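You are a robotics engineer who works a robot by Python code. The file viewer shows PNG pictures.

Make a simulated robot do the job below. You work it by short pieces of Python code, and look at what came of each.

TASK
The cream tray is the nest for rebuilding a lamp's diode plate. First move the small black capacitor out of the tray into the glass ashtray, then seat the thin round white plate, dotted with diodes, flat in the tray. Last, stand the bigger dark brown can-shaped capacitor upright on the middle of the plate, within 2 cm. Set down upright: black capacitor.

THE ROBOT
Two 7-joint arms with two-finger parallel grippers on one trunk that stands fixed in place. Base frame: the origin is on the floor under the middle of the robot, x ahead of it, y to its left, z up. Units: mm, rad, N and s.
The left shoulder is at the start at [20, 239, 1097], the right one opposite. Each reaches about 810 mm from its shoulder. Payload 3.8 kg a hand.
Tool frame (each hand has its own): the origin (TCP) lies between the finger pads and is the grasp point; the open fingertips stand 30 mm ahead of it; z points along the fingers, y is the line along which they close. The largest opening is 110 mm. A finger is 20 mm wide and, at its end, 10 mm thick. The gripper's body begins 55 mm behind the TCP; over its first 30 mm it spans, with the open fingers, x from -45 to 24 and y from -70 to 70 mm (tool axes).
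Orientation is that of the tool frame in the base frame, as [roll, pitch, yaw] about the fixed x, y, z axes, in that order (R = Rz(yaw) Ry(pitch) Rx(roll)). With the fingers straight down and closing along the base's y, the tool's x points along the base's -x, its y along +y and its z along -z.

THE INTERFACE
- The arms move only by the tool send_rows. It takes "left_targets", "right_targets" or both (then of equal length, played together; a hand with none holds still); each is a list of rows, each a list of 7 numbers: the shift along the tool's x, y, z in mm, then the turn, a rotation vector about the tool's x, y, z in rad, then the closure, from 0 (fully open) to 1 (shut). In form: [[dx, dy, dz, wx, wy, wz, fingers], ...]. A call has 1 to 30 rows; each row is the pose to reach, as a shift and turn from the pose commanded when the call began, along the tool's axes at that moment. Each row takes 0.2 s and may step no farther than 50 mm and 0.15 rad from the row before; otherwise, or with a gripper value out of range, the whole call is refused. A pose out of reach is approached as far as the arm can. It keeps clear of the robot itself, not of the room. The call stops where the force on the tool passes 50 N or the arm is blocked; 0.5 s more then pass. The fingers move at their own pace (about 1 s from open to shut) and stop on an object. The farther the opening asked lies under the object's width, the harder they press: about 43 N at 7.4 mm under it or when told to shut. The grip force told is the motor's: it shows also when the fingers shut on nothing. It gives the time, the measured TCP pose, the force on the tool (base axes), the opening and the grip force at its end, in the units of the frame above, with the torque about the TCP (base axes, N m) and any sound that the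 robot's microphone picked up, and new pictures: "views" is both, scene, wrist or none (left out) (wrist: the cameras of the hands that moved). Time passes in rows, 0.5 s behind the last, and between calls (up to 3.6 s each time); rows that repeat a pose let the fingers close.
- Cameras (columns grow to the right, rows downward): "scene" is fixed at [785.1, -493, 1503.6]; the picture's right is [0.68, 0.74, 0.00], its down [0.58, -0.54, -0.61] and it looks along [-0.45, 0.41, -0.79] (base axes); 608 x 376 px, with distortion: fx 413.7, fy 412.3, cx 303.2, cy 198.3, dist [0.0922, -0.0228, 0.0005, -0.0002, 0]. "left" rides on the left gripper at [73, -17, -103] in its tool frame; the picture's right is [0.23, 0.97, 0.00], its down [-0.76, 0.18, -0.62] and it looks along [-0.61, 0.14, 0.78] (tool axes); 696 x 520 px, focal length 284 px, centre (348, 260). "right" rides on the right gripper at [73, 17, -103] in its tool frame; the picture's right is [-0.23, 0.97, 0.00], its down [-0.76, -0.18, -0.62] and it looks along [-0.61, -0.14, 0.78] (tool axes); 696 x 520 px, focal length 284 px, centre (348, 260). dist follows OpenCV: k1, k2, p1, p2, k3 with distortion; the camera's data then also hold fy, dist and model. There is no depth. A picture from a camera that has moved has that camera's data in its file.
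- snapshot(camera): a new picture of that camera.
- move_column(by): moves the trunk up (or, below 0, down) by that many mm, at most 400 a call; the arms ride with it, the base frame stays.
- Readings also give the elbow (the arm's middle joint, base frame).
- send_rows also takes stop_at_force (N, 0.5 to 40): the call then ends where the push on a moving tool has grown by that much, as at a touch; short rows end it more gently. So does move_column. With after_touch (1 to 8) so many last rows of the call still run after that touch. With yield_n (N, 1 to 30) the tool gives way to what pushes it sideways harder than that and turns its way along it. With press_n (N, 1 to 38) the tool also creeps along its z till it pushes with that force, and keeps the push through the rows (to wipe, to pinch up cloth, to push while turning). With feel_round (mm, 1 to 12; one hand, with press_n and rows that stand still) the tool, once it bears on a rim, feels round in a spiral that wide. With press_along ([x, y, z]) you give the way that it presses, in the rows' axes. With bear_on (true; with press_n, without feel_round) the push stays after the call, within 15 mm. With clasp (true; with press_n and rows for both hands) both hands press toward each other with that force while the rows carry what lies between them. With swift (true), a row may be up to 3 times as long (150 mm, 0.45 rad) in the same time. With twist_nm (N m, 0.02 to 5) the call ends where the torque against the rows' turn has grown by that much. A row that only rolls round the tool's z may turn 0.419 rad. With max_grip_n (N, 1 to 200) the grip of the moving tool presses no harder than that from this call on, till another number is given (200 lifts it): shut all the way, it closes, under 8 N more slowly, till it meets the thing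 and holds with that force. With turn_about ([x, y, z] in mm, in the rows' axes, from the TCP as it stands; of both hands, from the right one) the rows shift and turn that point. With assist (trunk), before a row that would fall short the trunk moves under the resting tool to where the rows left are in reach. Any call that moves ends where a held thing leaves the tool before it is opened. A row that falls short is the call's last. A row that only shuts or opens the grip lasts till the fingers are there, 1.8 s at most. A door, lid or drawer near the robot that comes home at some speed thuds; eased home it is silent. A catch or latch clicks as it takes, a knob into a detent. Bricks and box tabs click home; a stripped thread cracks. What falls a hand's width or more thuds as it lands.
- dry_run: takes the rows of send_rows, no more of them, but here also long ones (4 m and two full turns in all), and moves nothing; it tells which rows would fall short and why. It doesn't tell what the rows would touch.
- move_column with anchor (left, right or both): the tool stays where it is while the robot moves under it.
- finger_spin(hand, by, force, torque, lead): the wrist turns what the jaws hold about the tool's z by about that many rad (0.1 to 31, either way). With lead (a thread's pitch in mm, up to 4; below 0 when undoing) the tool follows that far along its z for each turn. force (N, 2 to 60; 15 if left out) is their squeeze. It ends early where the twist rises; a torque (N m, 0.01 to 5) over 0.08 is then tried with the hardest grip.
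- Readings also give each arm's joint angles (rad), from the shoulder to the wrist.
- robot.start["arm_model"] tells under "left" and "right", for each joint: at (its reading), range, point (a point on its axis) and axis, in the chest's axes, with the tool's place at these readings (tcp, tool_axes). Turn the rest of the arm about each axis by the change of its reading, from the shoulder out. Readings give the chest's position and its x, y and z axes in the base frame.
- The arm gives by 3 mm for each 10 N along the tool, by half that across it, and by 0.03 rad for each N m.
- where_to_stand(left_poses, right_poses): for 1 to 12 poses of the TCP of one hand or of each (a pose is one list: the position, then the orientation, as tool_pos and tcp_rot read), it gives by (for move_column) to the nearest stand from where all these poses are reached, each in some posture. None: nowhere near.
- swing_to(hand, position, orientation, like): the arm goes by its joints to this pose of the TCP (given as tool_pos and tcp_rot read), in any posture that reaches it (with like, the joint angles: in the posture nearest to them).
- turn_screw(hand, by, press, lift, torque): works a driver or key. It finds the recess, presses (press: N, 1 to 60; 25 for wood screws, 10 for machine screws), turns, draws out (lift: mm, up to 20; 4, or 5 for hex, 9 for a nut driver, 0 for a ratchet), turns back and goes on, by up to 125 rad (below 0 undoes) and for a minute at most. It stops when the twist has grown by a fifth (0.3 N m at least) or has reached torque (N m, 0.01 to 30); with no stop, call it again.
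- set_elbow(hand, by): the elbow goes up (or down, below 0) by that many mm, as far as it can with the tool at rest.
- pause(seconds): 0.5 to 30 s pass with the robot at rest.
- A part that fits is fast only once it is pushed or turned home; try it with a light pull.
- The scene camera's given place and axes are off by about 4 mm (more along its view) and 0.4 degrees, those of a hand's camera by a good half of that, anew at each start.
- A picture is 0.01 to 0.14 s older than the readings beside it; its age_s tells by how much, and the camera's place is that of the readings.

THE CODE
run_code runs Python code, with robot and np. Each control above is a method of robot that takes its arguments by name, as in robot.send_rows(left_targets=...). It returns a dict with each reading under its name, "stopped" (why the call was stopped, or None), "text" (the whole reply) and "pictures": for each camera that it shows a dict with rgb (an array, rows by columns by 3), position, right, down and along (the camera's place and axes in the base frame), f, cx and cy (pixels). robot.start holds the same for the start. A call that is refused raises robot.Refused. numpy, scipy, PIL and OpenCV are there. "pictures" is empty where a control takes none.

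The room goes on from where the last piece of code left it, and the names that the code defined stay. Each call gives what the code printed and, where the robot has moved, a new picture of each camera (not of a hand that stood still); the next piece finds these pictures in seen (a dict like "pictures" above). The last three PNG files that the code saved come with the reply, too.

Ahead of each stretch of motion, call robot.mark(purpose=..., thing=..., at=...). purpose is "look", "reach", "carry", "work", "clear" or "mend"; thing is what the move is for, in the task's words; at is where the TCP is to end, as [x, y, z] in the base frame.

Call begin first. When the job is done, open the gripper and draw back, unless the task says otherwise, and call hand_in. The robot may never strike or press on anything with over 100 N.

Request:
begin()

```text
The code runs in /workdir/runs/start0.
t: 0.0
left_tool_pos: [455.0, 67.1, 1092.8]
left_tcp_rot: [-3.141, -0.001, -3.141]
left_force: [-0.1, -0.8, -0.5]
left_moment: [0.0, 0.0, -0.01]
left_finger_gap: 110.0
left_gripper_force: 0.1
left_joint angles: [1.716, 0.295, -1.185, 1.449, 1.667, -2.011, 1.204]
left_elbow: [330.5, 307.9, 1156.6]
right_tool_pos: [411.8, -346.3, 1092.6]
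right_tcp_rot: [-3.141, -0.001, -3.14]
right_force: [-0.7, -0.3, 0.4]
right_moment: [0.02, -0.04, -0.02]
right_finger_gap: 110.1
right_gripper_force: 0.0
right_joint angles: [1.826, 1.052, -1.321, 1.733, -1.353, 2.011, -2.396]
right_elbow: [195.7, -503.6, 1151.2]
trunk travel left (down, up): [-194.0, 376.0]
chest position: [0.2, -0.3, 1097.5]
chest axes: [[1.0, -0.0002, 0.0], [0.0002, 1.0, 0.0], [0.0, 0.0, 1.0]]
at 0 s; pictures: scene, right, left
```

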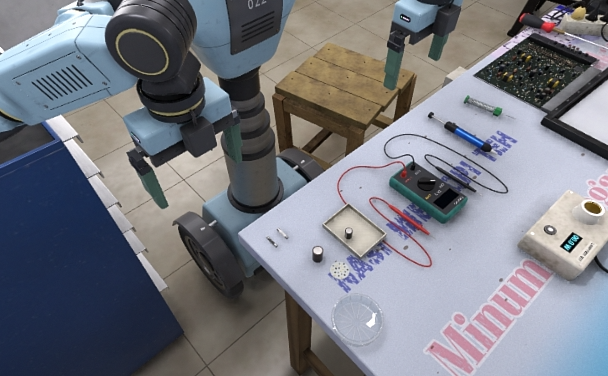

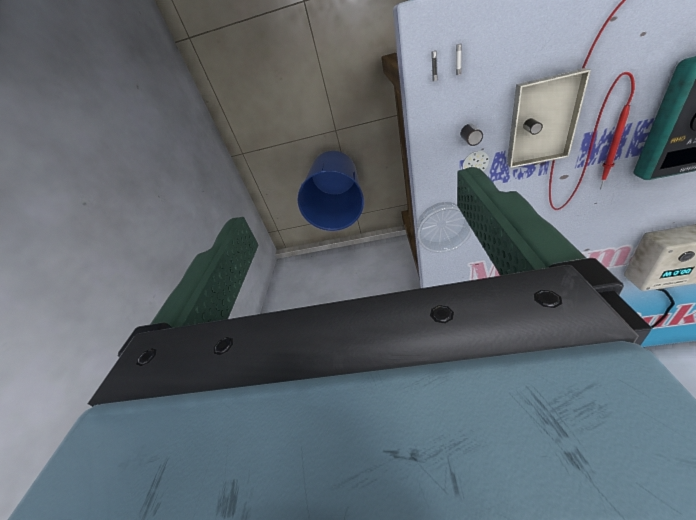

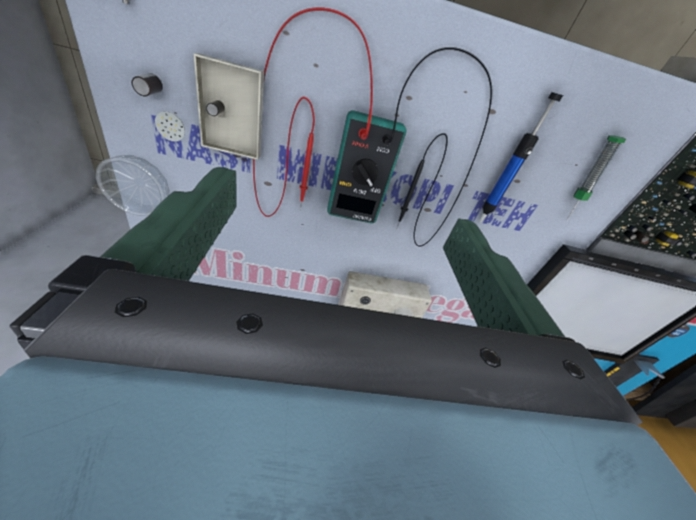

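```python
from PIL import Image
import cv2
S=robot.start
print(S.keys())
P=S['pictures']
for k,p in P.items():
    print(k,{a:(b if a!='rgb' else b.shape) for a,b in p.items()})
def crop(p,box,s,name):
    im=Image.fromarray(np.asarray(p['rgb']).astype('uint8')).crop(box)
    im=im.resize((im.width*s,im.height*s),Image.BICUBIC); im.save(name)
crop(P['scene'],(290,190,420,360),6,'s.png')
crop(P['right'],(410,50,610,260),5,'r.png')
crop(P['left'],(85,40,285,230),5,'l.png')
print(S['arm_model'])
```

```text
dict_keys(['stopped', 'text', 't', 'left_tool_pos', 'left_tcp_rot', 'left_force', 'left_moment', 'left_finger_gap', 'left_gripper_force', 'left_joint angles', 'left_elbow', 'right_tool_pos', 'right_tcp_rot', 'right_force', 'right_moment', 'right_finger_gap', 'right_gripper_force', 'right_joint angles', 'right_elbow', 'trunk travel left (down, up)', 'chest position', 'chest axes', 'pictures', 'arm_model'])
scene {'position': array([ 785.1, -493. , 1503.6]), 'right': array([0.678 , 0.7351, 0.    ]), 'down': array([ 0.5819, -0.5366, -0.6111]), 'along': array([-0.4492,  0.4143, -0.7916]), 'f': 413.7, 'cx': 303.2, 'cy': 198.3, 'fy': 412.3, 'dist': array([ 0.0922, -0.0228,  0.0005, -0.0002,  0.    ]), 'model': 'radial', 'age_s': 0.112, 'rgb': (376, 608, 3)}
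right {'position': array([ 338.6, -327.6, 1196.4]), 'right': array([0.2267, 0.9739, 0.001 ]), 'down': array([ 0.7617, -0.178 ,  0.6231]), 'along': array([ 0.607 , -0.1405, -0.7822]), 'f': 284.5, 'cx': 348.0, 'cy': 260.0, 'age_s': 0.121, 'rgb': (520, 696, 3)}
left {'position': array([ 382.1,   48.5, 1195.3]), 'right': array([-2.285e-01,  9.736e-01,  2.000e-04]), 'down': array([0.7612, 0.1785, 0.6235]), 'along': array([ 0.6069,  0.1427, -0.7818]), 'f': 284.5, 'cx': 348.0, 'cy': 260.0, 'age_s': 0.1, 'rgb': (520, 696, 3)}
{'left': {'at': [1.71566, 0.29479, -1.18473, 1.44915, 1.66749, -2.0101, 1.20463], 'range': [[-1.15192, 2.96706], [-0.40143, 2.56563], [-2.56563, 2.56563], [0.03491, 2.51327], [-2.86234, 2.86234], [-2.00713, 2.00713], [-3.00197, 3.00197]], 'point': [[20.0, 169.8, 0.0], [20.0, 238.8, 0.0], [111.6, 266.9, 13.4], [331.5, 306.3, 56.7], [389.5, 237.6, 99.8], [455.4, 66.6, 185.8], [455.4, 66.6, 130.8]], 'axis': [[0.0, -1.0, 0.0], [-0.1444, 0.0, 0.9895], [-0.9468, -0.2906, -0.1382], [0.242, -0.3603, -0.9009], [-0.3253, 0.8446, -0.4251], [-0.9332, -0.3594, 0.0001], [0.0002, -0.0001, 1.0]], 'slides': [False, False, False, False, False, False, False], 'tcp': [455.3, 66.6, -4.2], 'tool_axes': [[-1.0, -0.0014, 0.0002], [-0.0014, 1.0, 0.0001], [-0.0002, 0.0001, -1.0]]}, 'right': {'at': [1.82527, 1.05313, -1.32087, 1.73294, -1.35298, 2.00992, -2.39651], 'range': [[-1.15192, 2.96706], [-0.40143, 2.56563], [-2.56563, 2.56563], [0.03491, 2.51327], [-2.86234, 2.86234], [-2.00713, 2.00713], [-3.00197, 3.00197]], 'point': [[20.0, -169.8, 0.0], [20.0, -238.8, 0.0], [66.3, -322.9, 12.0], [196.7, -504.8, 53.5], [277.6, -469.4, 99.8], [412.3, -345.3, 185.9], [412.3, -345.3, 130.9]], 'axis': [[0.0, -1.0, 0.0], [0.2517, 0.0, -0.9678], [0.479, -0.869, 0.1246], [-0.4519, -0.1224, 0.8836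], [0.6654, 0.6135, 0.4253], [-0.6778, 0.7353, -0.0002], [0.0002, -0.0001, -1.0]], 'slides': [False, False, False, False, False, False, False], 'tcp': [412.3, -345.3, -4.1], 'tool_axes': [[-1.0, 0.0003, -0.0002], [0.0003, 1.0, -0.0001], [0.0002, -0.0001, -1.0]]}}
at 0 s; pictures: s.png, r.png, l.png
```

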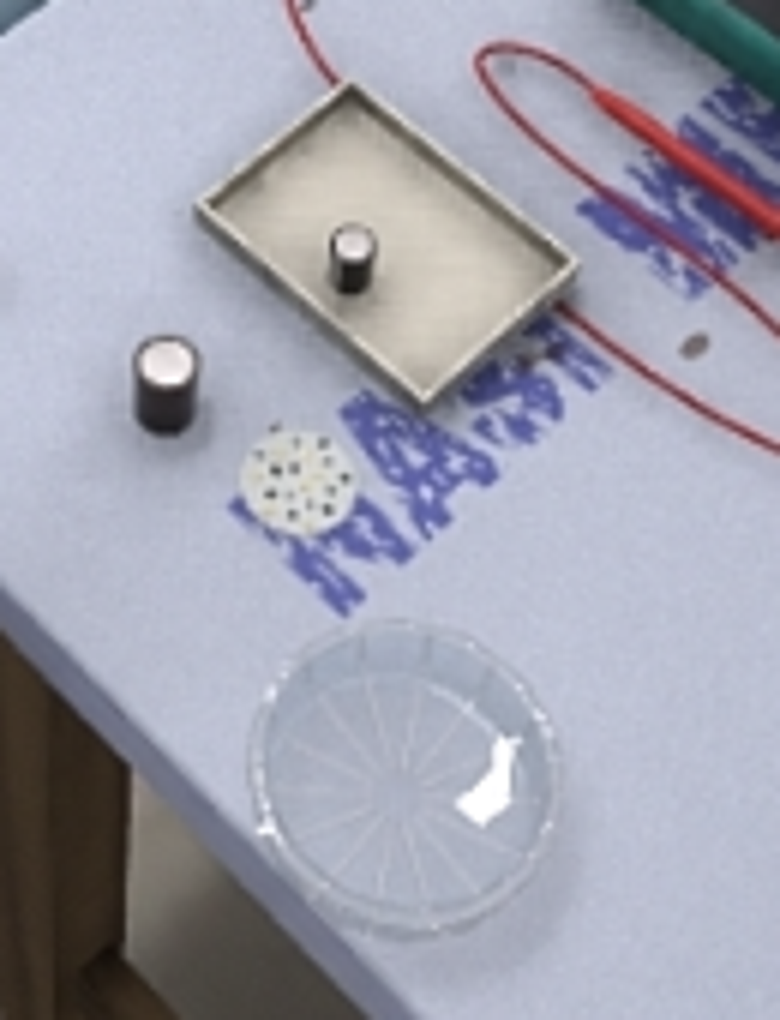

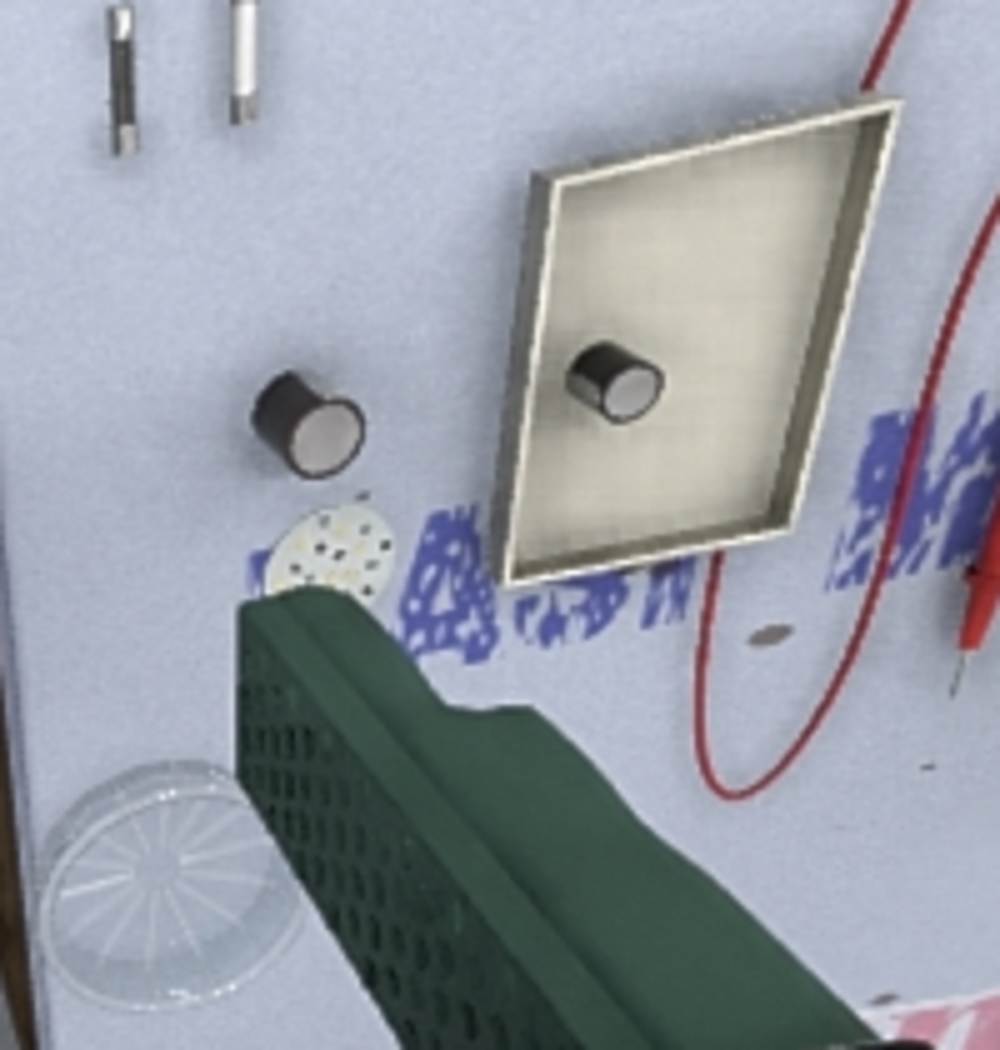

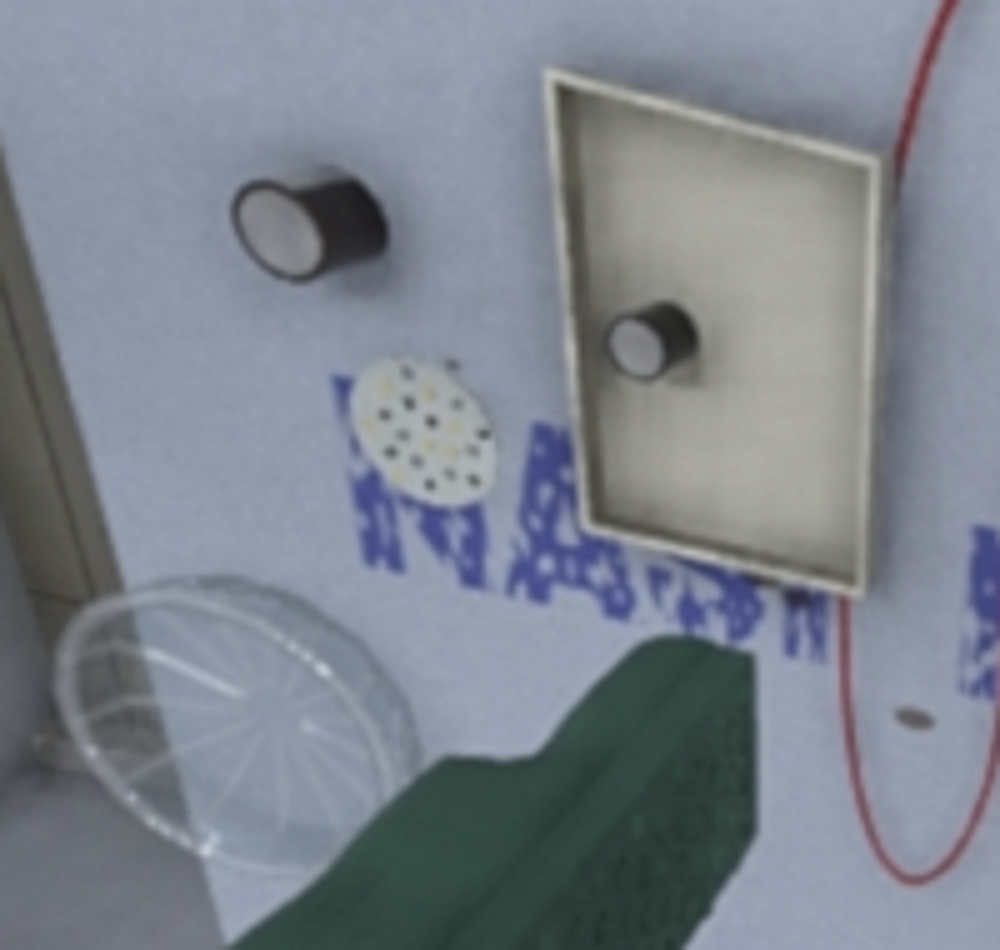

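```python
def ray(p,uv):
    u,v=uv
    fx=p['f'];fy=p.get('fy',fx)
    if 'dist' in p:
        K=np.array([[fx,0,p['cx']],[0,fy,p['cy']],[0,0,1.]])
        x,y=cv2.undistortPoints(np.array([[[u,v]]],float),K,np.array(p['dist'],float))[0,0]
    else: x,y=(u-p['cx'])/fx,(v-p['cy'])/fy
    d=np.array(p['along'])+x*np.array(p['right'])+y*np.array(p['down'])
    return np.array(p['position'],float),d/np.linalg.norm(d)
def proj(p,X):
    X=np.atleast_2d(X)-np.array(p['position'])
    c=np.stack([X@p['right'],X@p['down'],X@p['along']],1)
    x,y=c[:,0]/c[:,2],c[:,1]/c[:,2]
    if 'dist' in p:
        k1,k2,p1,p2,k3=p['dist'];r2=x*x+y*y;g=1+k1*r2+k2*r2**2+k3*r2**3
        x,y=x*g+2*p1*x*y+p2*(r2+2*x*x),y*g+p1*(r2+2*y*y)+2*p2*x*y
    return np.stack([x*p['f']+p['cx'],y*p.get('fy',p['f'])+p['cy']],1)
def tri(obs):
    A=np.zeros((3,3));b=np.zeros(3);rs=[ray(p,uv) for p,uv in obs]
    for o,d in rs:
        M=np.eye(3)-np.outer(d,d);A+=M;b+=M@o
    X=np.linalg.solve(A,b)
    return X,[round(float(np.linalg.norm(np.cross(X-o,d))),1) for o,d in rs]
def onz(p,uv,z):
    o,d=ray(p,uv);return o+d*(z-o[2])/d[2]
s=lambda u,v:(P['scene'],(290+u/6,190+v/6))
r=lambda u,v:(P['right'],(410+u/5,50+v/5))
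l=lambda u,v:(P['left'],(85+u/5,40+v/5))
F={'smalltop':[s(353,243),r(631,392),l(637,346)],
'bigtop':[s(167,362),r(326,437),l(279,230)],
'plate':[s(299,483),r(331,565),l(424,432)],
'c1':[s(198,208),r(553,181),l(548,73)],
'c2':[s(349,82),r(899,102),l(879,158)],
'c3':[s(578,264),r(793,529),l(862,593)],
'c4':[s(423,402),r(506,584),l(586,526)],
'ashfloor':[s(400,797),r(157,866),l(272,718)],
'spot':[s(695,346),r(770,635),l(914,718)],
'spot2':[s(275,428),r(363,496),l(453,365)],
}
np.set_printoptions(precision=1,suppress=True)
for k,o in F.items():
    print(k,*tri(o),'| hands',*tri(o[1:]))
```

```text
smalltop [ 498.3 -103.   782. ] [3.5, 3.8, 2.9] | hands [ 494.9 -103.6  787.7] [1.6, 1.6]
bigtop [ 490.3 -185.1  786.4] [3.9, 4.2, 3.4] | hands [ 486.7 -184.7  792.7] [1.9, 1.9]
plate [ 541.5 -172.   756.8] [4.0, 5.2, 3.8] | hands [ 536.7 -171.5  764.6] [2.6, 2.6]
c1 [ 444.7 -125.   768.8] [4.2, 4.6, 3.2] | hands [ 441.6 -125.2  775.7] [1.9, 1.9]
c2 [444.2 -45.9 772.3] [3.9, 4.1, 2.7] | hands [441.3 -46.7 779.3] [0.9, 0.9]
c3 [553.4 -45.7 772.5] [3.4, 4.8, 3.0] | hands [548.8 -46.7 779.8] [2.1, 2.1]
c4 [ 553.2 -124.5  769.4] [3.5, 4.8, 3.2] | hands [ 548.6 -124.4  776.6] [2.2, 2.2]
ashfloor [ 638.5 -228.4  762.5] [3.3, 6.3, 4.8] | hands [ 632.5 -227.2  769.5] [4.5, 4.5]
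spot [597.6 -31.9 754.8] [2.9, 4.6, 3.0] | hands [592.8 -33.2 761.5] [2.4, 2.4]
spot2 [ 521.7 -162.7  755.8] [3.5, 4.4, 3.2] | hands [ 517.9 -162.5  762.4] [2.2, 2.2]
at 0 s; pictures: none, as the robot has not moved
```

```python
from scipy.spatial.transform import Rotation as Rot
from scipy.optimize import least_squares
def adj(p,c):
    q=dict(p);B=np.stack([p['right'],p['down'],p['along']],1)
    q['position']=np.array(p['position'])+B@c[:3]
    B2=B@Rot.from_rotvec(c[3:]).as_matrix()
    q['right'],q['down'],q['along']=B2.T
    return q
for k in P: P[k]['name']=k
names=['scene','right','left']
sig={'scene':np.r_[3,3,6,[np.radians(.3)]*3],'right':np.r_[1.7,1.7,3,[np.radians(.2)]*3],'left':np.r_[1.7,1.7,3,[np.radians(.2)]*3]}
def bundle(F,extra=None,px=0.5):
    ks=list(F);x0=np.r_[np.zeros(18),np.concatenate([tri(F[k])[0] for k in ks])]
    def res(x):
        C={n:x[6*i:6*i+6]*sig[n] for i,n in enumerate(names)};X=dict(zip(ks,x[18:].reshape(-1,3)))
        out=[x[:18]]
        for k in ks:
            for p,uv in F[k]: out.append((proj(adj(p,C[p['name']]),X[k])[0]-uv)/px)
        if extra: out.append(np.array(extra(X)))
        return np.concatenate(out)
    so=least_squares(res,x0);x=so.x
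    cov=np.linalg.inv(so.jac.T@so.jac);sd=np.sqrt(np.diag(cov))[18:].reshape(-1,3)
    print('cost',so.cost,len(so.fun),'prior',x[:18])
    return {n:x[6*i:6*i+6]*sig[n] for i,n in enumerate(names)},dict(zip(ks,x[18:].reshape(-1,3))),dict(zip(ks,sd))
ex=lambda X:[(X[a][2]-X['c1'][2])/.3 for a in('c2','c3','c4')]+[(X['spot'][2]-X['spot2'][2])/.3]
C,X,sd=bundle(F,ex)
for k in X: print(k,X[k],sd[k])
def A(o): return adj(o[0],C[o[0]['name']]),o[1]
def circ(obs,z):
    Q=np.array([onz(*A(o),z)[:2] for o in obs]);M=np.c_[2*Q,np.ones(len(Q))];w=np.linalg.lstsq(M,(Q**2).sum(1),rcond=None)[0]
    return w[:2],2*np.sqrt(w[2]+w[:2]@w[:2])
print('plate',circ([s(240,483),s(358,483),s(299,430),s(300,537)],X['plate'][2]))
print('small',circ([s(329,243),s(378,243),s(353,222),s(353,265)],X['smalltop'][2]))
print('big',circ([s(133,362),s(201,362),s(167,334),s(167,391)],X['bigtop'][2]))
for z in (775,780,785,790):
    print('ash',z,circ([s(249,770),s(564,790),s(400,618),s(410,941)],z),circ([l(54,680),l(160,582),l(290,877),l(130,808),l(330,665)],z),circ([r(42,930),r(150,1010),r(200,785),r(280,940)],z))
R0=Rot.from_euler('xyz',S['right_tcp_rot']).as_matrix();p0=np.array(S['right_tool_pos'])
def Rd(deg): return Rot.from_euler('z',deg,degrees=True).as_matrix()@np.diag([-1.,1,-1])
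def row(p,R,g,pb,Rb): return list(Rb.T@(np.array(p)-pb))+list(Rot.from_matrix(Rb.T@R).as_rotvec())+[g]
for seq in ([-90,-90,-90,-90,-90,-135,-135,-90],[-90,-90,-90,-45,-45,0,0,-60]):
    pts=[[497,-103,870],[497,-103,797],[497,-103,850],[638,-228,850],[638,-228,800],[541,-172,850],[541,-172,788],[498,-85,800]]
    print(robot.dry_run(right_targets=[row(p,Rd(a),.5,p0,R0) for p,a in zip(pts,seq)])['text'])
```

```text
cost 19.88139734387903 82 prior [-0.4 -0.6  0.1  0.8 -0.4  0.4 -0.2  0.6 -0.2 -1.4 -0.5 -1.   0.3 -0.3
  0.9  1.   0.5  0.8]
smalltop [ 496.5 -102.9  783.3] [2.  1.6 3.6]
bigtop [ 488.5 -184.6  787.7] [2.  1.6 3.6]
plate [ 539.3 -171.5  758.6] [2.2 1.6 3.8]
c1 [ 443.1 -124.7  772.6] [1.9 1.6 3.6]
c2 [442.6 -45.5 772.7] [1.9 1.8 3.7]
c3 [551.4 -45.2 772.8] [2.2 1.8 3.7]
c4 [ 550.8 -124.2  772.4] [2.2 1.6 3.6]
ashfloor [ 636.  -227.7  764.1] [2.6 1.7 3.8]
spot [595.  -32.2 757.1] [2.4 1.9 3.8]
spot2 [ 519.9 -162.3  757.1] [2.1 1.6 3.8]
plate (array([ 539.9, -171.6]), np.float64(39.550305661303156))
small (array([ 496.4, -101.9]), np.float64(17.396531318328936))
big (array([ 488.6, -184.2]), np.float64(22.2376106120211))
ash 775 (array([ 634.2, -224.8]), np.float64(96.68030511488179)) (array([ 642. , -235.9]), np.float64(96.66962849577496)) (array([ 643.3, -225.9]), np.float64(91.81528403738346))
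ash 780 (array([ 635.2, -226.6]), np.float64(96.01715248452874)) (array([ 638.9, -232.5]), np.float64(95.51272916921567)) (array([ 639.7, -227.2]), np.float64(90.72850928954942))
ash 785 (array([ 636.2, -228.4]), np.float64(95.35399985416937)) (array([ 635.8, -229.1]), np.float64(94.35582984265419)) (array([ 636.1, -228.4]), np.float64(89.64173454170994))
ash 790 (array([ 637.2, -230.3]), np.float64(94.69084722382448)) (array([ 632.7, -225.6]), np.float64(93.19893051608167)) (array([ 632.5, -229.6]), np.float64(88.55495979387663))
right hand would fall short: row 5 (row 5: the arm is stretched; short by 26.0 mm and 0.0 rad; another posture of the arm reaches the last pose; with assist the robot looks for a place from which the rows are in reach)
right hand would fall short: row 5 (row 5: the arm is stretched; short by 20.0 mm and 0.0 rad; another posture of the arm reaches the last pose; with assist the robot looks for a place from which the rows are in reach)
at 0 s; pictures: scene
```

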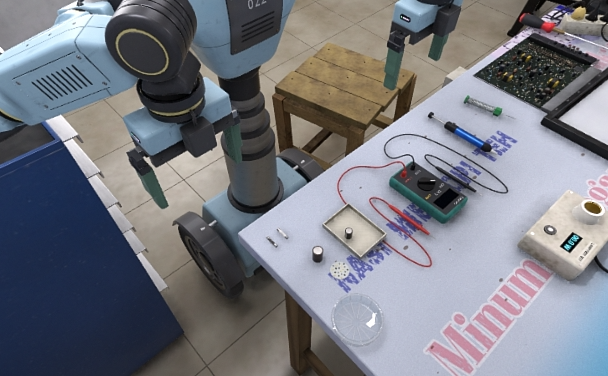

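```python
from scipy.spatial.transform import Slerp
def RT(yaw,tilt=0): return Rd(yaw)@Rot.from_euler('y',-tilt,degrees=True).as_matrix()
print(np.round(RT(0,15)*100),np.round(RT(-75,15)*100))
def tcp(G,R,d=20): return np.array(G,float)-d*R[:,2]
Ra=RT(-75,15);Rb=RT(-20,15)
seq=[(tcp([496.5,-102.5,840],Ra),Ra),(tcp([496.5,-102.5,776],Ra),Ra),(tcp([496.5,-102.5,840],Ra),Ra),(tcp([636,-228,840],Rb),Rb),(tcp([636,-228,774],Rb),Rb),(tcp([636,-228,840],Rb),Rb),([540,-171,840],RT(0)),([540,-171,785],RT(0)),([540,-171,840],RT(0)),([497,-85,840],RT(-60)),([497,-85,785],RT(-60)),([488,-184,840],RT(-20)),([488,-184,795],RT(-20))]
print(robot.dry_run(right_targets=[row(p,R,.5,p0,R0) for p,R in seq])['text'])
```

```text
[[-97.   0.  26.]
 [  0. 100.   0.]
 [-26.   0. -97.]] [[-25.  97.   7.]
 [ 93.  26. -25.]
 [-26.   0. -97.]]
every row is in reach
at 0 s; pictures: scene
```

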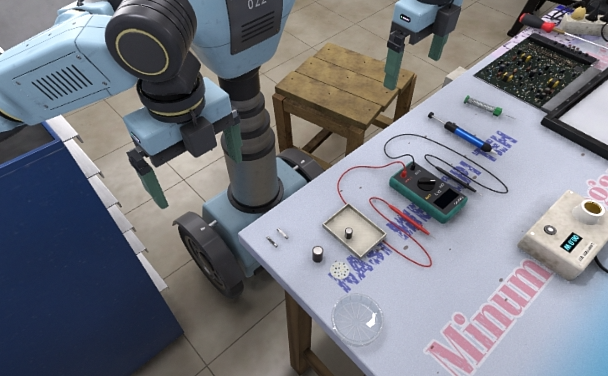

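```python
from scipy.interpolate import PchipInterpolator
cur={'p':p0.copy(),'R':R0.copy(),'g':0.};LOG=[]
def gap(mm): return float(np.clip(1-mm/110,0,1))
def upd(o,show=True):
    cur['p']=np.array(o['right_tool_pos'],float);cur['R']=Rot.from_euler('xyz',o['right_tcp_rot']).as_matrix();LOG.append(o)
    if show: print('\n'.join(t for t in o['text'].split('\n') if not t.startswith('left') and not t.startswith('chest axes')))
    return o
def path(pts,R=None,g=None,n=10,rspan=(0,1),gspan=(0,1)):
    pb,Rb_=cur['p'],cur['R'];R=Rb_ if R is None else R;g=cur['g'] if g is None else g
    Q=np.vstack([pb]+[np.array(p,float) for p in pts]);d=np.r_[0,np.cumsum(np.linalg.norm(np.diff(Q,axis=0),axis=1)+1e-6)]
    f=PchipInterpolator(d/d[-1],Q);sl=Slerp([0,1],Rot.from_matrix([Rb_,R]));rows=[]
    for i in range(1,n+1):
        t=i/n;u=t*t*(3-2*t)
        a=float(np.clip((u-rspan[0])/(rspan[1]-rspan[0]),0,1));b=float(np.clip((u-gspan[0])/(gspan[1]-gspan[0]),0,1))
        rows.append([float(v) for v in row(f(u),sl(a).as_matrix(),cur['g']+(g-cur['g'])*b,pb,Rb_)])
    return rows
def go(rows,**k):
    o=robot.send_rows(right_targets=rows,**k);cur['g']=rows[-1][6];return upd(o)
pre=tcp([496.5,-102.5,825],Ra)
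robot.mark(purpose='reach',thing='small black capacitor',at=list(tcp([496.5,-102.5,776],Ra)))
o=go(path([pre+[-8,-20,55],pre],Ra,gap(38),n=16,rspan=(0,.95)))
```

```text
t: 3.7
right_tool_pos: [496.3, -95.7, 844.4]
right_tcp_rot: [-3.142, 0.262, 1.833]
right_force: [0.6, -0.3, -1.2]
right_moment: [-0.01, 0.03, 0.01]
right_finger_gap: 38.1
right_gripper_force: 0.0
right_joint angles: [1.583, 0.284, -1.81, 1.443, -1.693, 1.545, -0.658]
right_elbow: [336.7, -302.8, 1091.5]
right joints allow a turn about the tool's z of: [3.665, -2.269]
trunk travel left (down, up): [-194.0, 376.0]
chest position: [-0.3, -0.6, 1098.6]
at 4 s; pictures: scene, right
```

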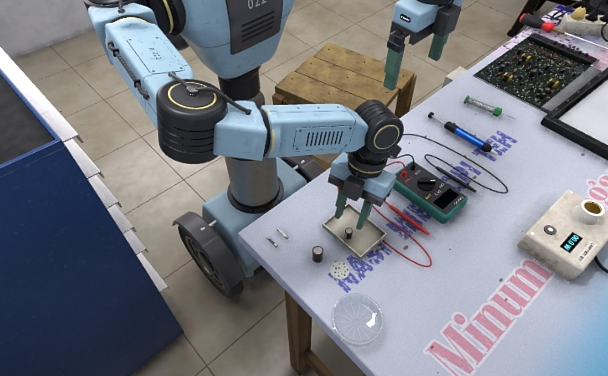

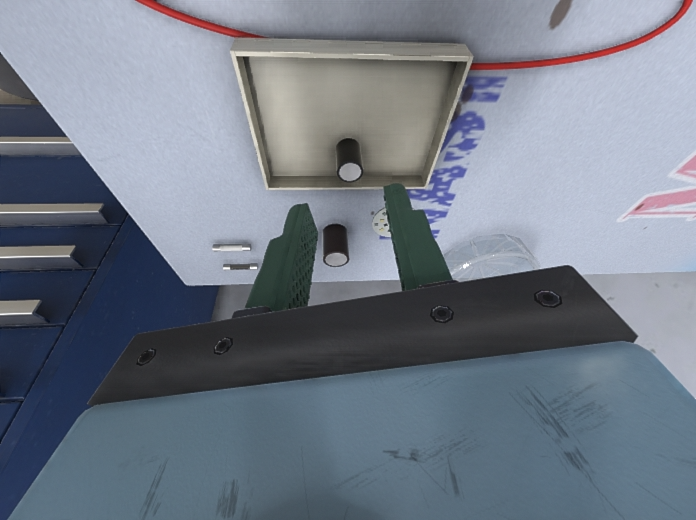

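```python
P1=dict(seen)
for k in P1:P1[k]['name']=k
print({a:b for a,b in P1['right'].items() if a!='rgb'},pre)
crop(P1['right'],(220,25,490,285),4,'r.png')
crop(P1['right'],(310,125,410,275),8,'r2.png')
crop(P1['scene'],(300,160,410,290),8,'s.png')
for k in X: print(k,(proj(adj(P1['right'],C['right']),X[k])[0]-[220,25])*4)
```

```text
{'position': array([485.5,   2.5, 923.8]), 'right': array([1. , 0. , 0.1]), 'down': array([-0. , -0.6,  0.8]), 'along': array([ 0.1, -0.8, -0.6]), 'f': 284.5, 'cx': 348.0, 'cy': 260.0, 'age_s': 0.096, 'name': 'right'} [495.2 -97.5 844.3]
smalltop [506.5 597.3]
bigtop [453.1 947.6]
plate [689.2 796.1]
c1 [177.9 666.9]
c2 [ 35.5 103.2]
c3 [989.5 127.6]
c4 [812.4 661.7]
ashfloor [1030.4  961.5]
spot [1347.5  -40. ]
spot2 [602.3 760.3]
at 4 s; pictures: r.png, r2.png, s.png
```

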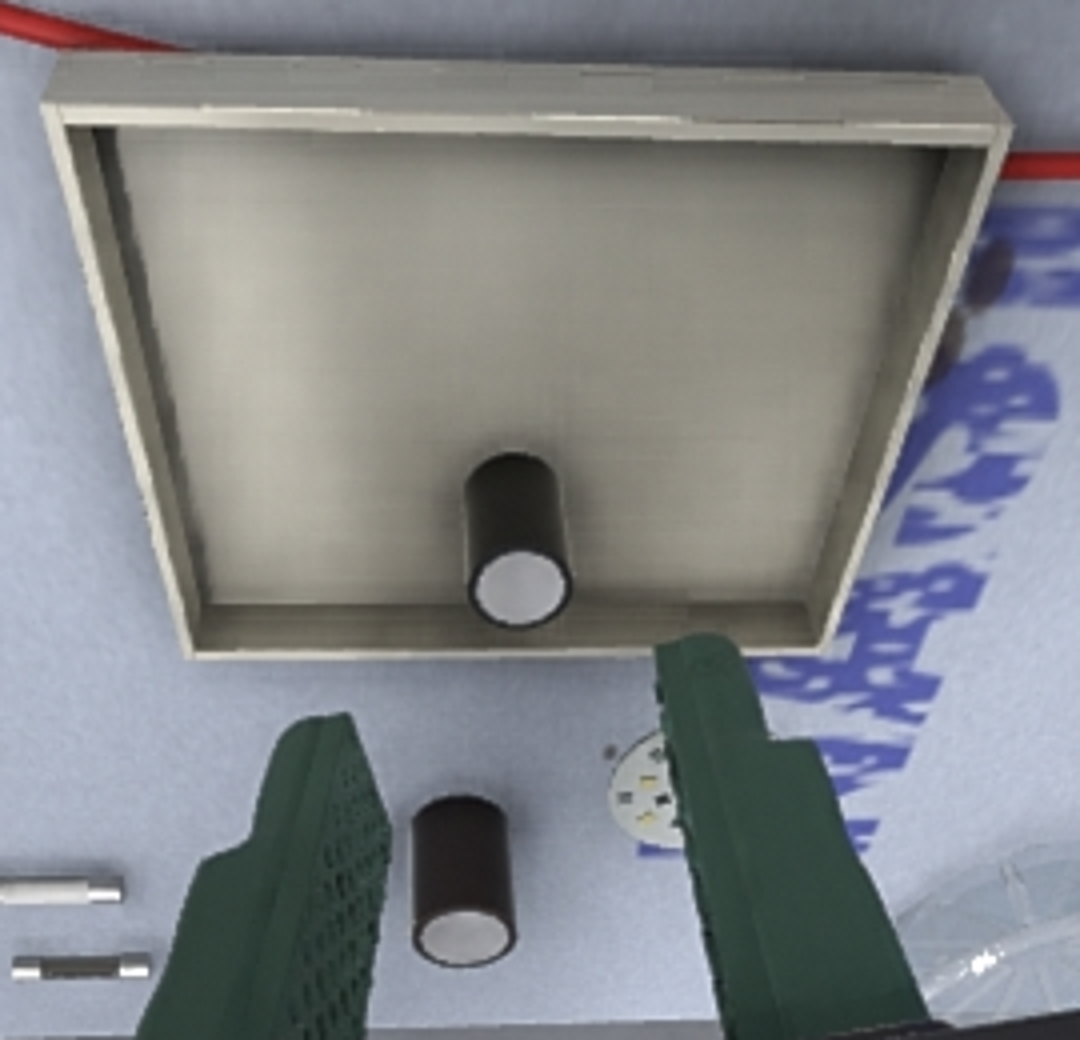

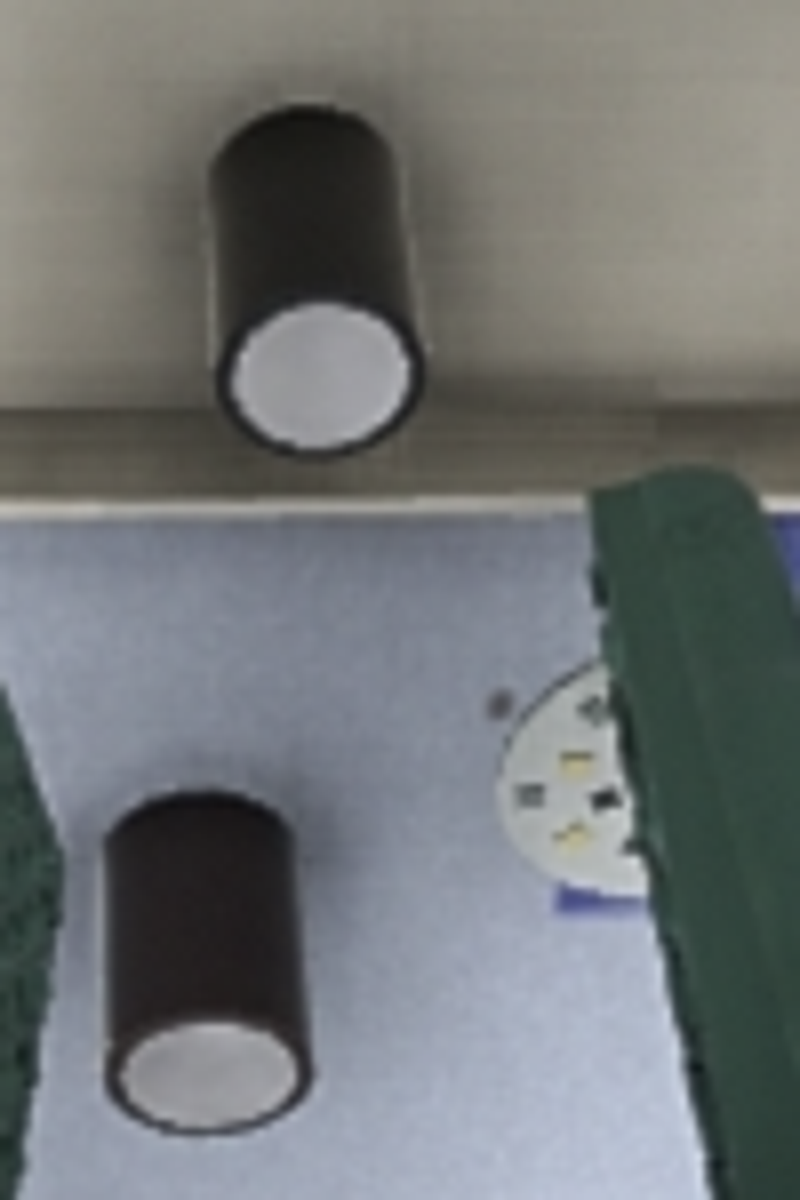

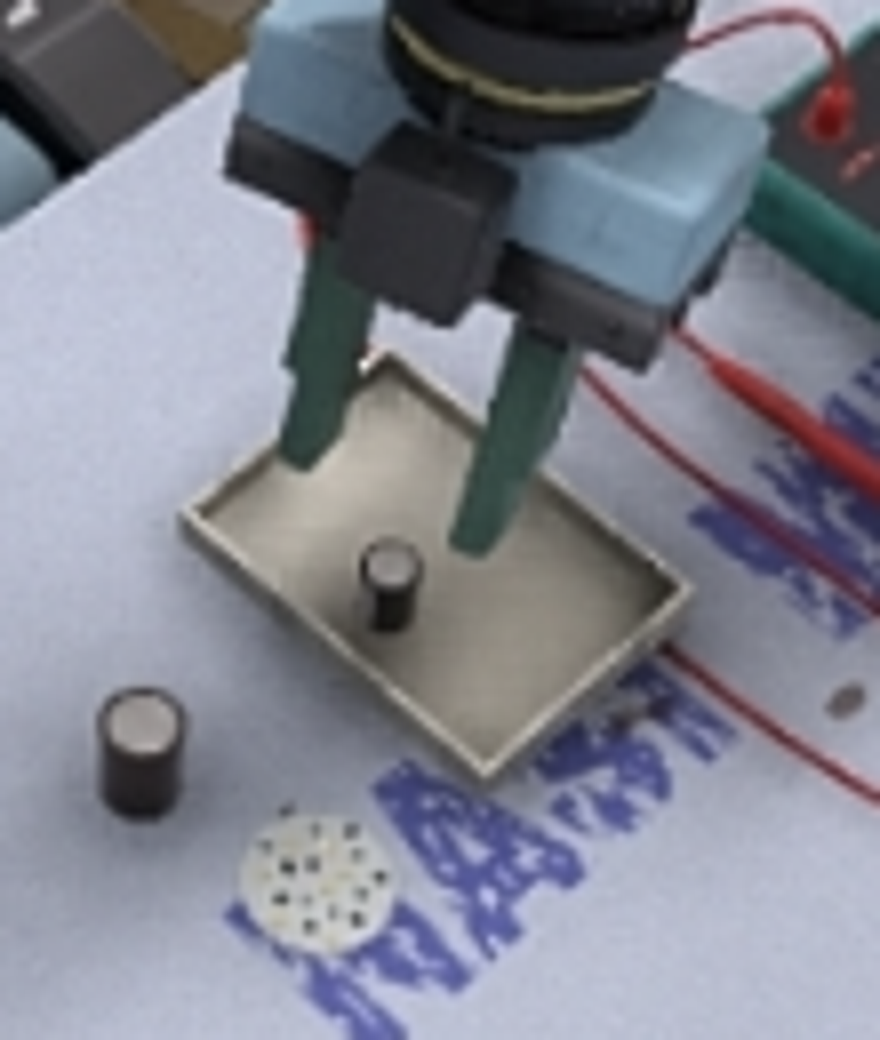

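```python
r1=lambda u,v:(P1['right'],(220+u/4,25+v/4))
r1b=lambda u,v:(P1['right'],(310+u/8,125+v/8))
F2={k:list(v) for k,v in F.items()}
F2['smalltop'].append(r1b(321,375));F2['bigtop'].append(r1b(210,1075));F2['spot2'].append(r1b(500,706))
F2['c1'].append(r1(190,655));F2['c2'].append(r1(52,113));F2['c3'].append(r1(1002,137));F2['c4'].append(r1(824,652))
F2['spot'].append((P1['right'],(561,11)))
F2['fa']=[r1(348,712),(P1['scene'],(300+316/8,160+456/8))];F2['fb']=[r1(656,645),(P1['scene'],(300+464/8,160+531/8))]
pt,Rt=cur['p'].copy(),cur['R'].copy()
for k in('fa','fb'):
    o_,d_=ray(*F2[k][0]);o_=Rt.T@(o_-pt);d_=Rt.T@d_;print(k,o_+d_*(30-o_[2])/d_[2],o_)
F3={k:v for k,v in F2.items() if k not in('fa','fb')}
C,X,sd=bundle(F3,lambda X:[(X['spot'][2]-X['spot2'][2])/.3],px=.6)
for k in X: print(k,X[k],sd[k])
for k in('fa','fb'):
    o_,d_=ray(*A(F2[k][0]));o_=Rt.T@(o_-pt);d_=Rt.T@d_;print(k,o_+d_*(30-o_[2])/d_[2],o_)
print('small',circ([r1b(217,378),r1b(426,372),r1b(320,462),r1b(322,287)],X['smalltop'][2]))
print('big',circ([r1b(106,1075),r1b(315,1075),r1b(210,1137),r1b(210,1012)],X['bigtop'][2]))
for z in (756,758,760,762,764):
    print(z,onz(*A(r1b(305,104)),z),onz(*A(r1b(200,790)),z),onz(*A(r1(62,52)),z),onz(*A(r1(980,77)),z),onz(*A(r1(208,604)),z),onz(*A(r1(808,601)),z))
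```

```text
fa [ 12.5 -20.7  30. ] [  73.7   15.1 -102. ]
fb [12.6 19.  30. ] [  73.7   15.1 -102. ]
cost 10.689855226544172 95 prior [-0.3 -0.4 -0.3  0.7 -0.3  0.  -0.8  0.9 -0.4 -1.5 -0.5 -0.2  0.1 -0.4
  1.3  0.5  0.7  0.8]
smalltop [ 497.8 -102.2  782.5] [0.8 1.  2. ]
bigtop [ 489.9 -184.3  786.3] [0.8 1.  1.9]
plate [ 540.7 -171.2  757.7] [0.9 1.  2.2]
c1 [ 444.  -124.2  770.3] [0.9 1.  2. ]
c2 [443.8 -45.6 774.8] [1.  1.  2.1]
c3 [552.  -45.5 775. ] [0.9 1.  2.1]
c4 [ 552.4 -123.8  771. ] [0.8 1.  2. ]
ashfloor [ 637.8 -227.6  763. ] [1.  1.1 2.3]
spot [596.7 -31.1 756.2] [0.8 1.  2. ]
spot2 [ 521.  -161.9  756.2] [0.8 1.  2. ]
fa [ 10.7 -23.1  30. ] [  73.7   13.7 -103.9]
fb [10.8 17.3 30. ] [  73.7   13.7 -103.9]
small (array([ 497.9, -102.4]), np.float64(15.566113098714705))
big (array([ 490.1, -184.3]), np.float64(21.386933761097225))
756 [498. -96. 756.] [ 489.9 -173.8  756. ] [441.7 -45.4 756. ] [555.2 -45.2 756. ] [ 445.4 -124.8  756. ] [ 553.1 -124.5  756. ]
758 [497.8 -94.8 758. ] [ 489.8 -171.7  758. ] [442.2 -44.8 758. ] [554.3 -44.6 758. ] [ 445.8 -123.3  758. ] [ 552.3 -123.   758. ]
760 [497.6 -93.7 760. ] [ 489.8 -169.6  760. ] [442.7 -44.3 760. ] [553.5 -44.1 760. ] [ 446.3 -121.8  760. ] [ 551.5 -121.5  760. ]
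762 [497.5 -92.5 762. ] [ 489.7 -167.5  762. ] [443.2 -43.7 762. ] [552.6 -43.5 762. ] [ 446.8 -120.3  762. ] [ 550.6 -120.   762. ]
764 [497.3 -91.4 764. ] [ 489.6 -165.5  764. ] [443.7 -43.1 764. ] [551.8 -43.  764. ] [ 447.2 -118.8  764. ] [ 549.8 -118.5  764. ]
at 4 s; pictures: none, as the robot has not moved
```

```python
G=np.array([497.8,-101.0,776])+2.5*Ra[:,1]
pg=tcp(G,Ra)
robot.mark(purpose='reach',thing='small black capacitor',at=list(pg))
o=go(path([pg+[0,0,25],pg],Ra,gap(28),n=6,gspan=(0,.7)),max_grip_n=15)
if not o['stopped']:
    o=go([[0,0,0,0,0,0,1.0]],max_grip_n=15)
```

```text
t: 5.3
right_tool_pos: [497.3, -96.8, 796.7]
right_tcp_rot: [-3.142, 0.262, 1.833]
right_force: [0.3, 0.8, 0.0]
right_moment: [0.02, 0.01, -0.01]
right_finger_gap: 27.8
right_gripper_force: 0.0
right_joint angles: [1.503, 0.258, -1.847, 1.379, -1.749, 1.473, -0.668]
right_elbow: [336.3, -294.9, 1067.5]
right joints allow a turn about the tool's z of: [3.665, -2.269]
trunk travel left (down, up): [-194.0, 376.0]
chest position: [-0.2, -0.5, 1098.6]
t: 6.8
right_tool_pos: [497.3, -96.7, 796.6]
right_tcp_rot: [-3.142, 0.262, 1.833]
right_force: [0.4, 0.6, -0.1]
right_mean force: [0.09, -0.1, -0.04]
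right_moment: [0.02, -0.01, -0.02]
right_finger_gap: 14.3
right_gripper_force: 12.3
right_joint angles: [1.503, 0.258, -1.847, 1.379, -1.749, 1.473, -0.668]
right_elbow: [336.3, -294.9, 1067.5]
right joints allow a turn about the tool's z of: [3.665, -2.269]
trunk travel left (down, up): [-194.0, 376.0]
chest position: [-0.2, -0.5, 1098.5]
at 7 s; pictures: scene, right
```

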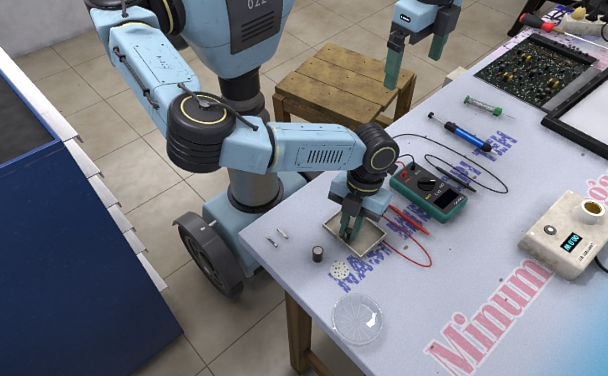

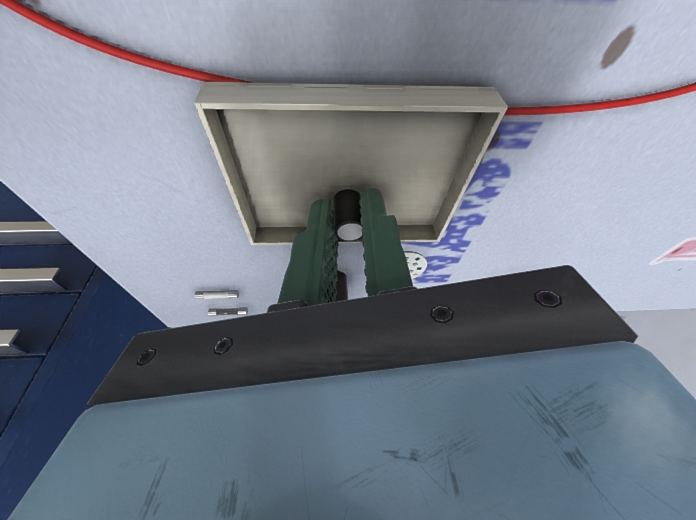

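```python
P2=dict(seen)
for k in P2:P2[k]['name']=k
p2,R2=cur['p'].copy(),cur['R'].copy()
print(pg,R2.T@(P2['right']['position']-p2),P2['right']['position']-P1['right']['position'],pg-pt)
crop(P2['right'],(185,70,525,300),3,'r.png')
crop(P2['right'],(300,170,400,260),10,'r2.png')
```

```text
[498.9 -95.4 795.3] [  74.3   18.  -102.2] [  3.7   0.4 -47.7] [  2.6   0.3 -49.1]
at 7 s; pictures: r.png, r2.png
```

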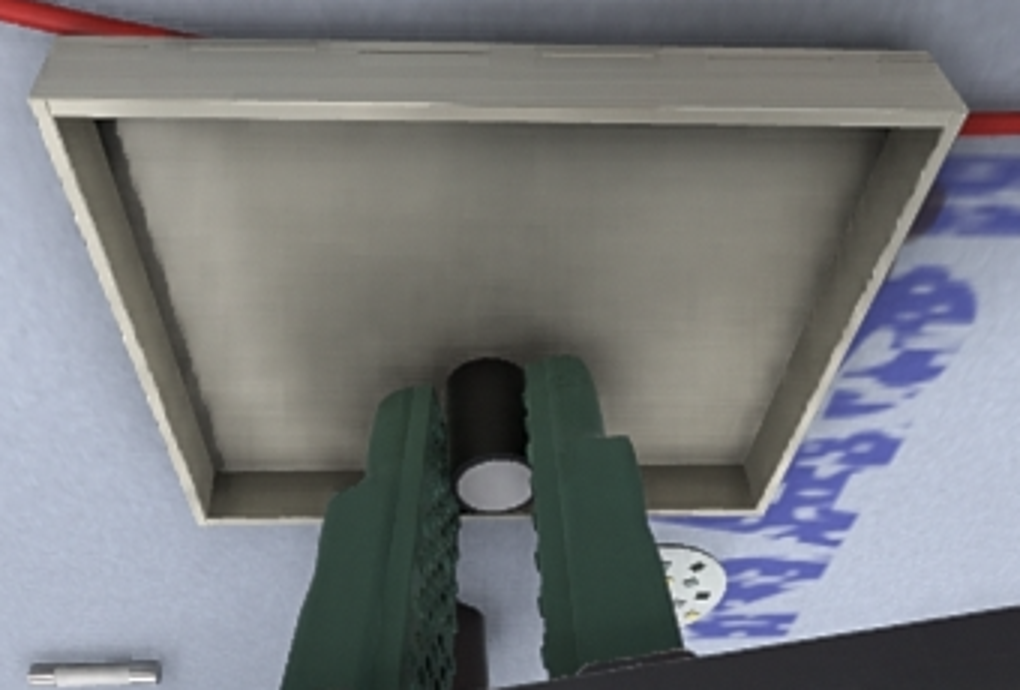

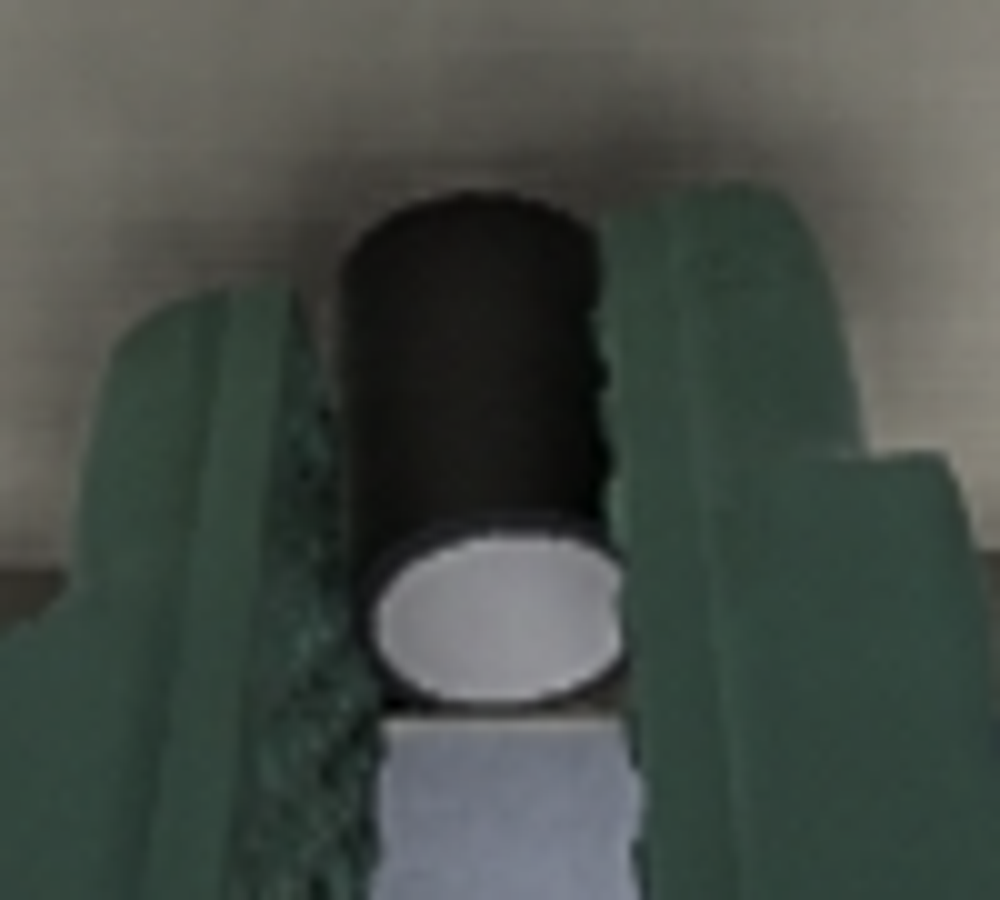

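```python
off=np.array([0,1.2,.3])
c0=p0+off;c1=pre+off;c2=c1+pg-pt
Bm=Rot.from_matrix([R.T@np.stack([p['right'],p['down'],p['along']],1) for p,R in((P['right'],R0),(P1['right'],Rt),(P2['right'],R2))]);print(np.round(Bm.as_rotvec()*1000))
for p,c,R in((P['right'],c0,R0),(P1['right'],c1,Rt),(P2['right'],c2,R2)):
    p.setdefault('pos_given',np.array(p['position']));p['position']=c+R@np.array([73.3,17,-102.8])
r2=lambda u,v:(P2['right'],(185+u/3,70+v/3))
r2b=lambda u,v:(P2['right'],(300+u/10,170+v/10))
F4={k:list(v) for k,v in F3.items()}
F4['c1'].append(r2(202,520));F4['c2'].append(r2(41,107));F4['c3'].append(r2(956,120));F4['c4'].append(r2(760,513));F4['spot'].append((P2['right'],(618,47.5)))
def fin(obs,c,R,Cc):
    o_,d_=ray(adj(obs[0],Cc),obs[1]);o_=R.T@(o_-c);d_=R.T@d_;return o_+d_*(30-o_[2])/d_[2]
FI=[(r1(348,712),r1(656,645),c1,Rt,38.1),(r2b(293,286),r2b(601,213),c2,R2,14.3)]
def bundle(F,extra=None,px=0.6):
    ks=list(F);x0=np.r_[np.zeros(18),np.concatenate([tri(F[k])[0] for k in ks])]
    def res(x):
        C={n:x[6*i:6*i+6]*sig[n] for i,n in enumerate(names)};X=dict(zip(ks,x[18:].reshape(-1,3)))
        out=[x[:18]]
        for k in ks:
            for p,uv in F[k]: out.append((proj(adj(p,C[p['name']]),X[k])[0]-uv)/px)
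        if extra: out.append(np.array(extra(X)))
        out.append([(fin(a,c,R,C['right'])[1]+fin(b,c,R,C['right'])[1])/2/.4 for a,b,c,R,g in FI])
        return np.concatenate(out)
    so=least_squares(res,x0);x=so.x
    cov=np.linalg.inv(so.jac.T@so.jac);sd=np.sqrt(np.diag(cov))[18:].reshape(-1,3)
    print('cost',so.cost,len(so.fun),'prior',x[:18])
    return {n:x[6*i:6*i+6]*sig[n] for i,n in enumerate(names)},dict(zip(ks,x[18:].reshape(-1,3))),dict(zip(ks,sd))
C,X,sd=bundle(F4,lambda X:[(X['spot'][2]-X['spot2'][2])/.3])
for k in X: print(k,X[k],sd[k])
for a,b,c,R,g in FI: print(g,fin(a,c,R,C['right']),fin(b,c,R,C['right']))
print('top now',onz(*A(r2b(505,618)),X['smalltop'][2]))
for z in (756,758,760,762): print(z,onz(*A(r2b(480,193)),z),onz(*A(r1b(305,104)),z))
print(tri([A(r2(218,471)),A(r1(208,604))]),tri([A(r2(744,466)),A(r1(808,601))]))
```

```text
[[-480. -602. 1725.]
 [-478. -602. 1723.]
 [-479. -602. 1724.]]
cost 23.69323571246865 107 prior [-0.4 -0.2 -0.6  0.4 -0.3  0.4  0.1  0.7 -0.1 -2.1 -1.7 -0.1 -0.3  0.
  1.2  0.2  0.3  0.8]
smalltop [ 499.5 -104.2  781.9] [0.5 0.9 1.8]
bigtop [ 491.2 -186.1  786.3] [0.5 0.9 1.8]
plate [ 542.  -173.1  757.2] [0.7 0.9 2.1]
c1 [ 445.  -125.9  769.5] [0.5 0.9 1.8]
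c2 [445.1 -47.2 773.1] [0.5 1.  1.9]
c3 [554.3 -47.3 773.7] [0.5 0.9 1.8]
c4 [ 553.9 -125.8  770.4] [0.4 0.9 1.8]
ashfloor [ 639.1 -229.7  762.6] [0.9 1.  2.2]
spot [598.9 -32.8 755.4] [0.6 0.9 1.8]
spot2 [ 522.5 -164.   755.5] [0.5 0.9 1.8]
38.1 [  9.4 -20.4  30. ] [ 9.5 20.  30. ]
14.3 [ 9.1 -8.5 30. ] [ 9.4  7.8 30. ]
top now [ 499.4 -103.2  781.9]
756 [499.5 -98.  756. ] [499.7 -97.6 756. ]
758 [499.3 -96.4 758. ] [499.5 -96.4 758. ]
760 [499.1 -94.7 760. ] [499.4 -95.3 760. ]
762 [499.  -93.1 762. ] [499.2 -94.1 762. ]
(array([ 446.5, -125.7,  756.6]), [0.5, 0.5]) (array([ 553.6, -124.9,  758. ]), [0.4, 0.4])
at 7 s; pictures: none, as the robot has not moved
```

```python
cur['p']=c2.copy();cur['R']=Ra.copy()
def go(rows,**k):
    pb,Rb_=cur['p'].copy(),cur['R'].copy()
    o=robot.send_rows(right_targets=rows,**k);cur['g']=rows[-1][6];upd(o,False)
    if not o['stopped'] and 'press_n' not in k:
        cur['p']=pb+Rb_@np.array(rows[-1][:3]);cur['R']=Rb_@Rot.from_rotvec(rows[-1][3:6]).as_matrix()
    print('cmd',cur['p'],'stopped',o['stopped'])
    print('\n'.join(t for t in o['text'].split('\n') if not t.startswith(('left','chest axes','right joints','trunk','right_elbow'))))
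    return o
Rb=RT(-20,16)
capb=Ra.T@(np.array([499.3,-104,758])-c2)
pl=np.array([637.5,-229,762.6])-Rb@capb;print(pl)
robot.mark(purpose='carry',thing='small black capacitor',at=list(pl))
o=go(path([c2+[0,0,35],c2+[25,-25,62],pl+[-22,22,58],pl+[0,0,36],pl+[0,0,9]],Rb,1.0,n=16,rspan=(.12,.88)))
```

```text
[ 629.4 -225.4  800. ]
cmd [ 629.4 -225.4  809. ] stopped None
t: 10.3
right_tool_pos: [630.0, -225.6, 809.5]
right_tcp_rot: [-3.141, 0.277, 2.784]
right_force: [0.0, -0.6, 0.5]
right_moment: [0.01, 0.0, -0.04]
right_finger_gap: 14.3
right_gripper_force: 12.7
right_joint angles: [1.491, 0.415, -1.799, 1.004, -1.735, 1.157, -2.119]
chest position: [-0.2, -0.4, 1098.5]
at 10 s; pictures: scene, right
```

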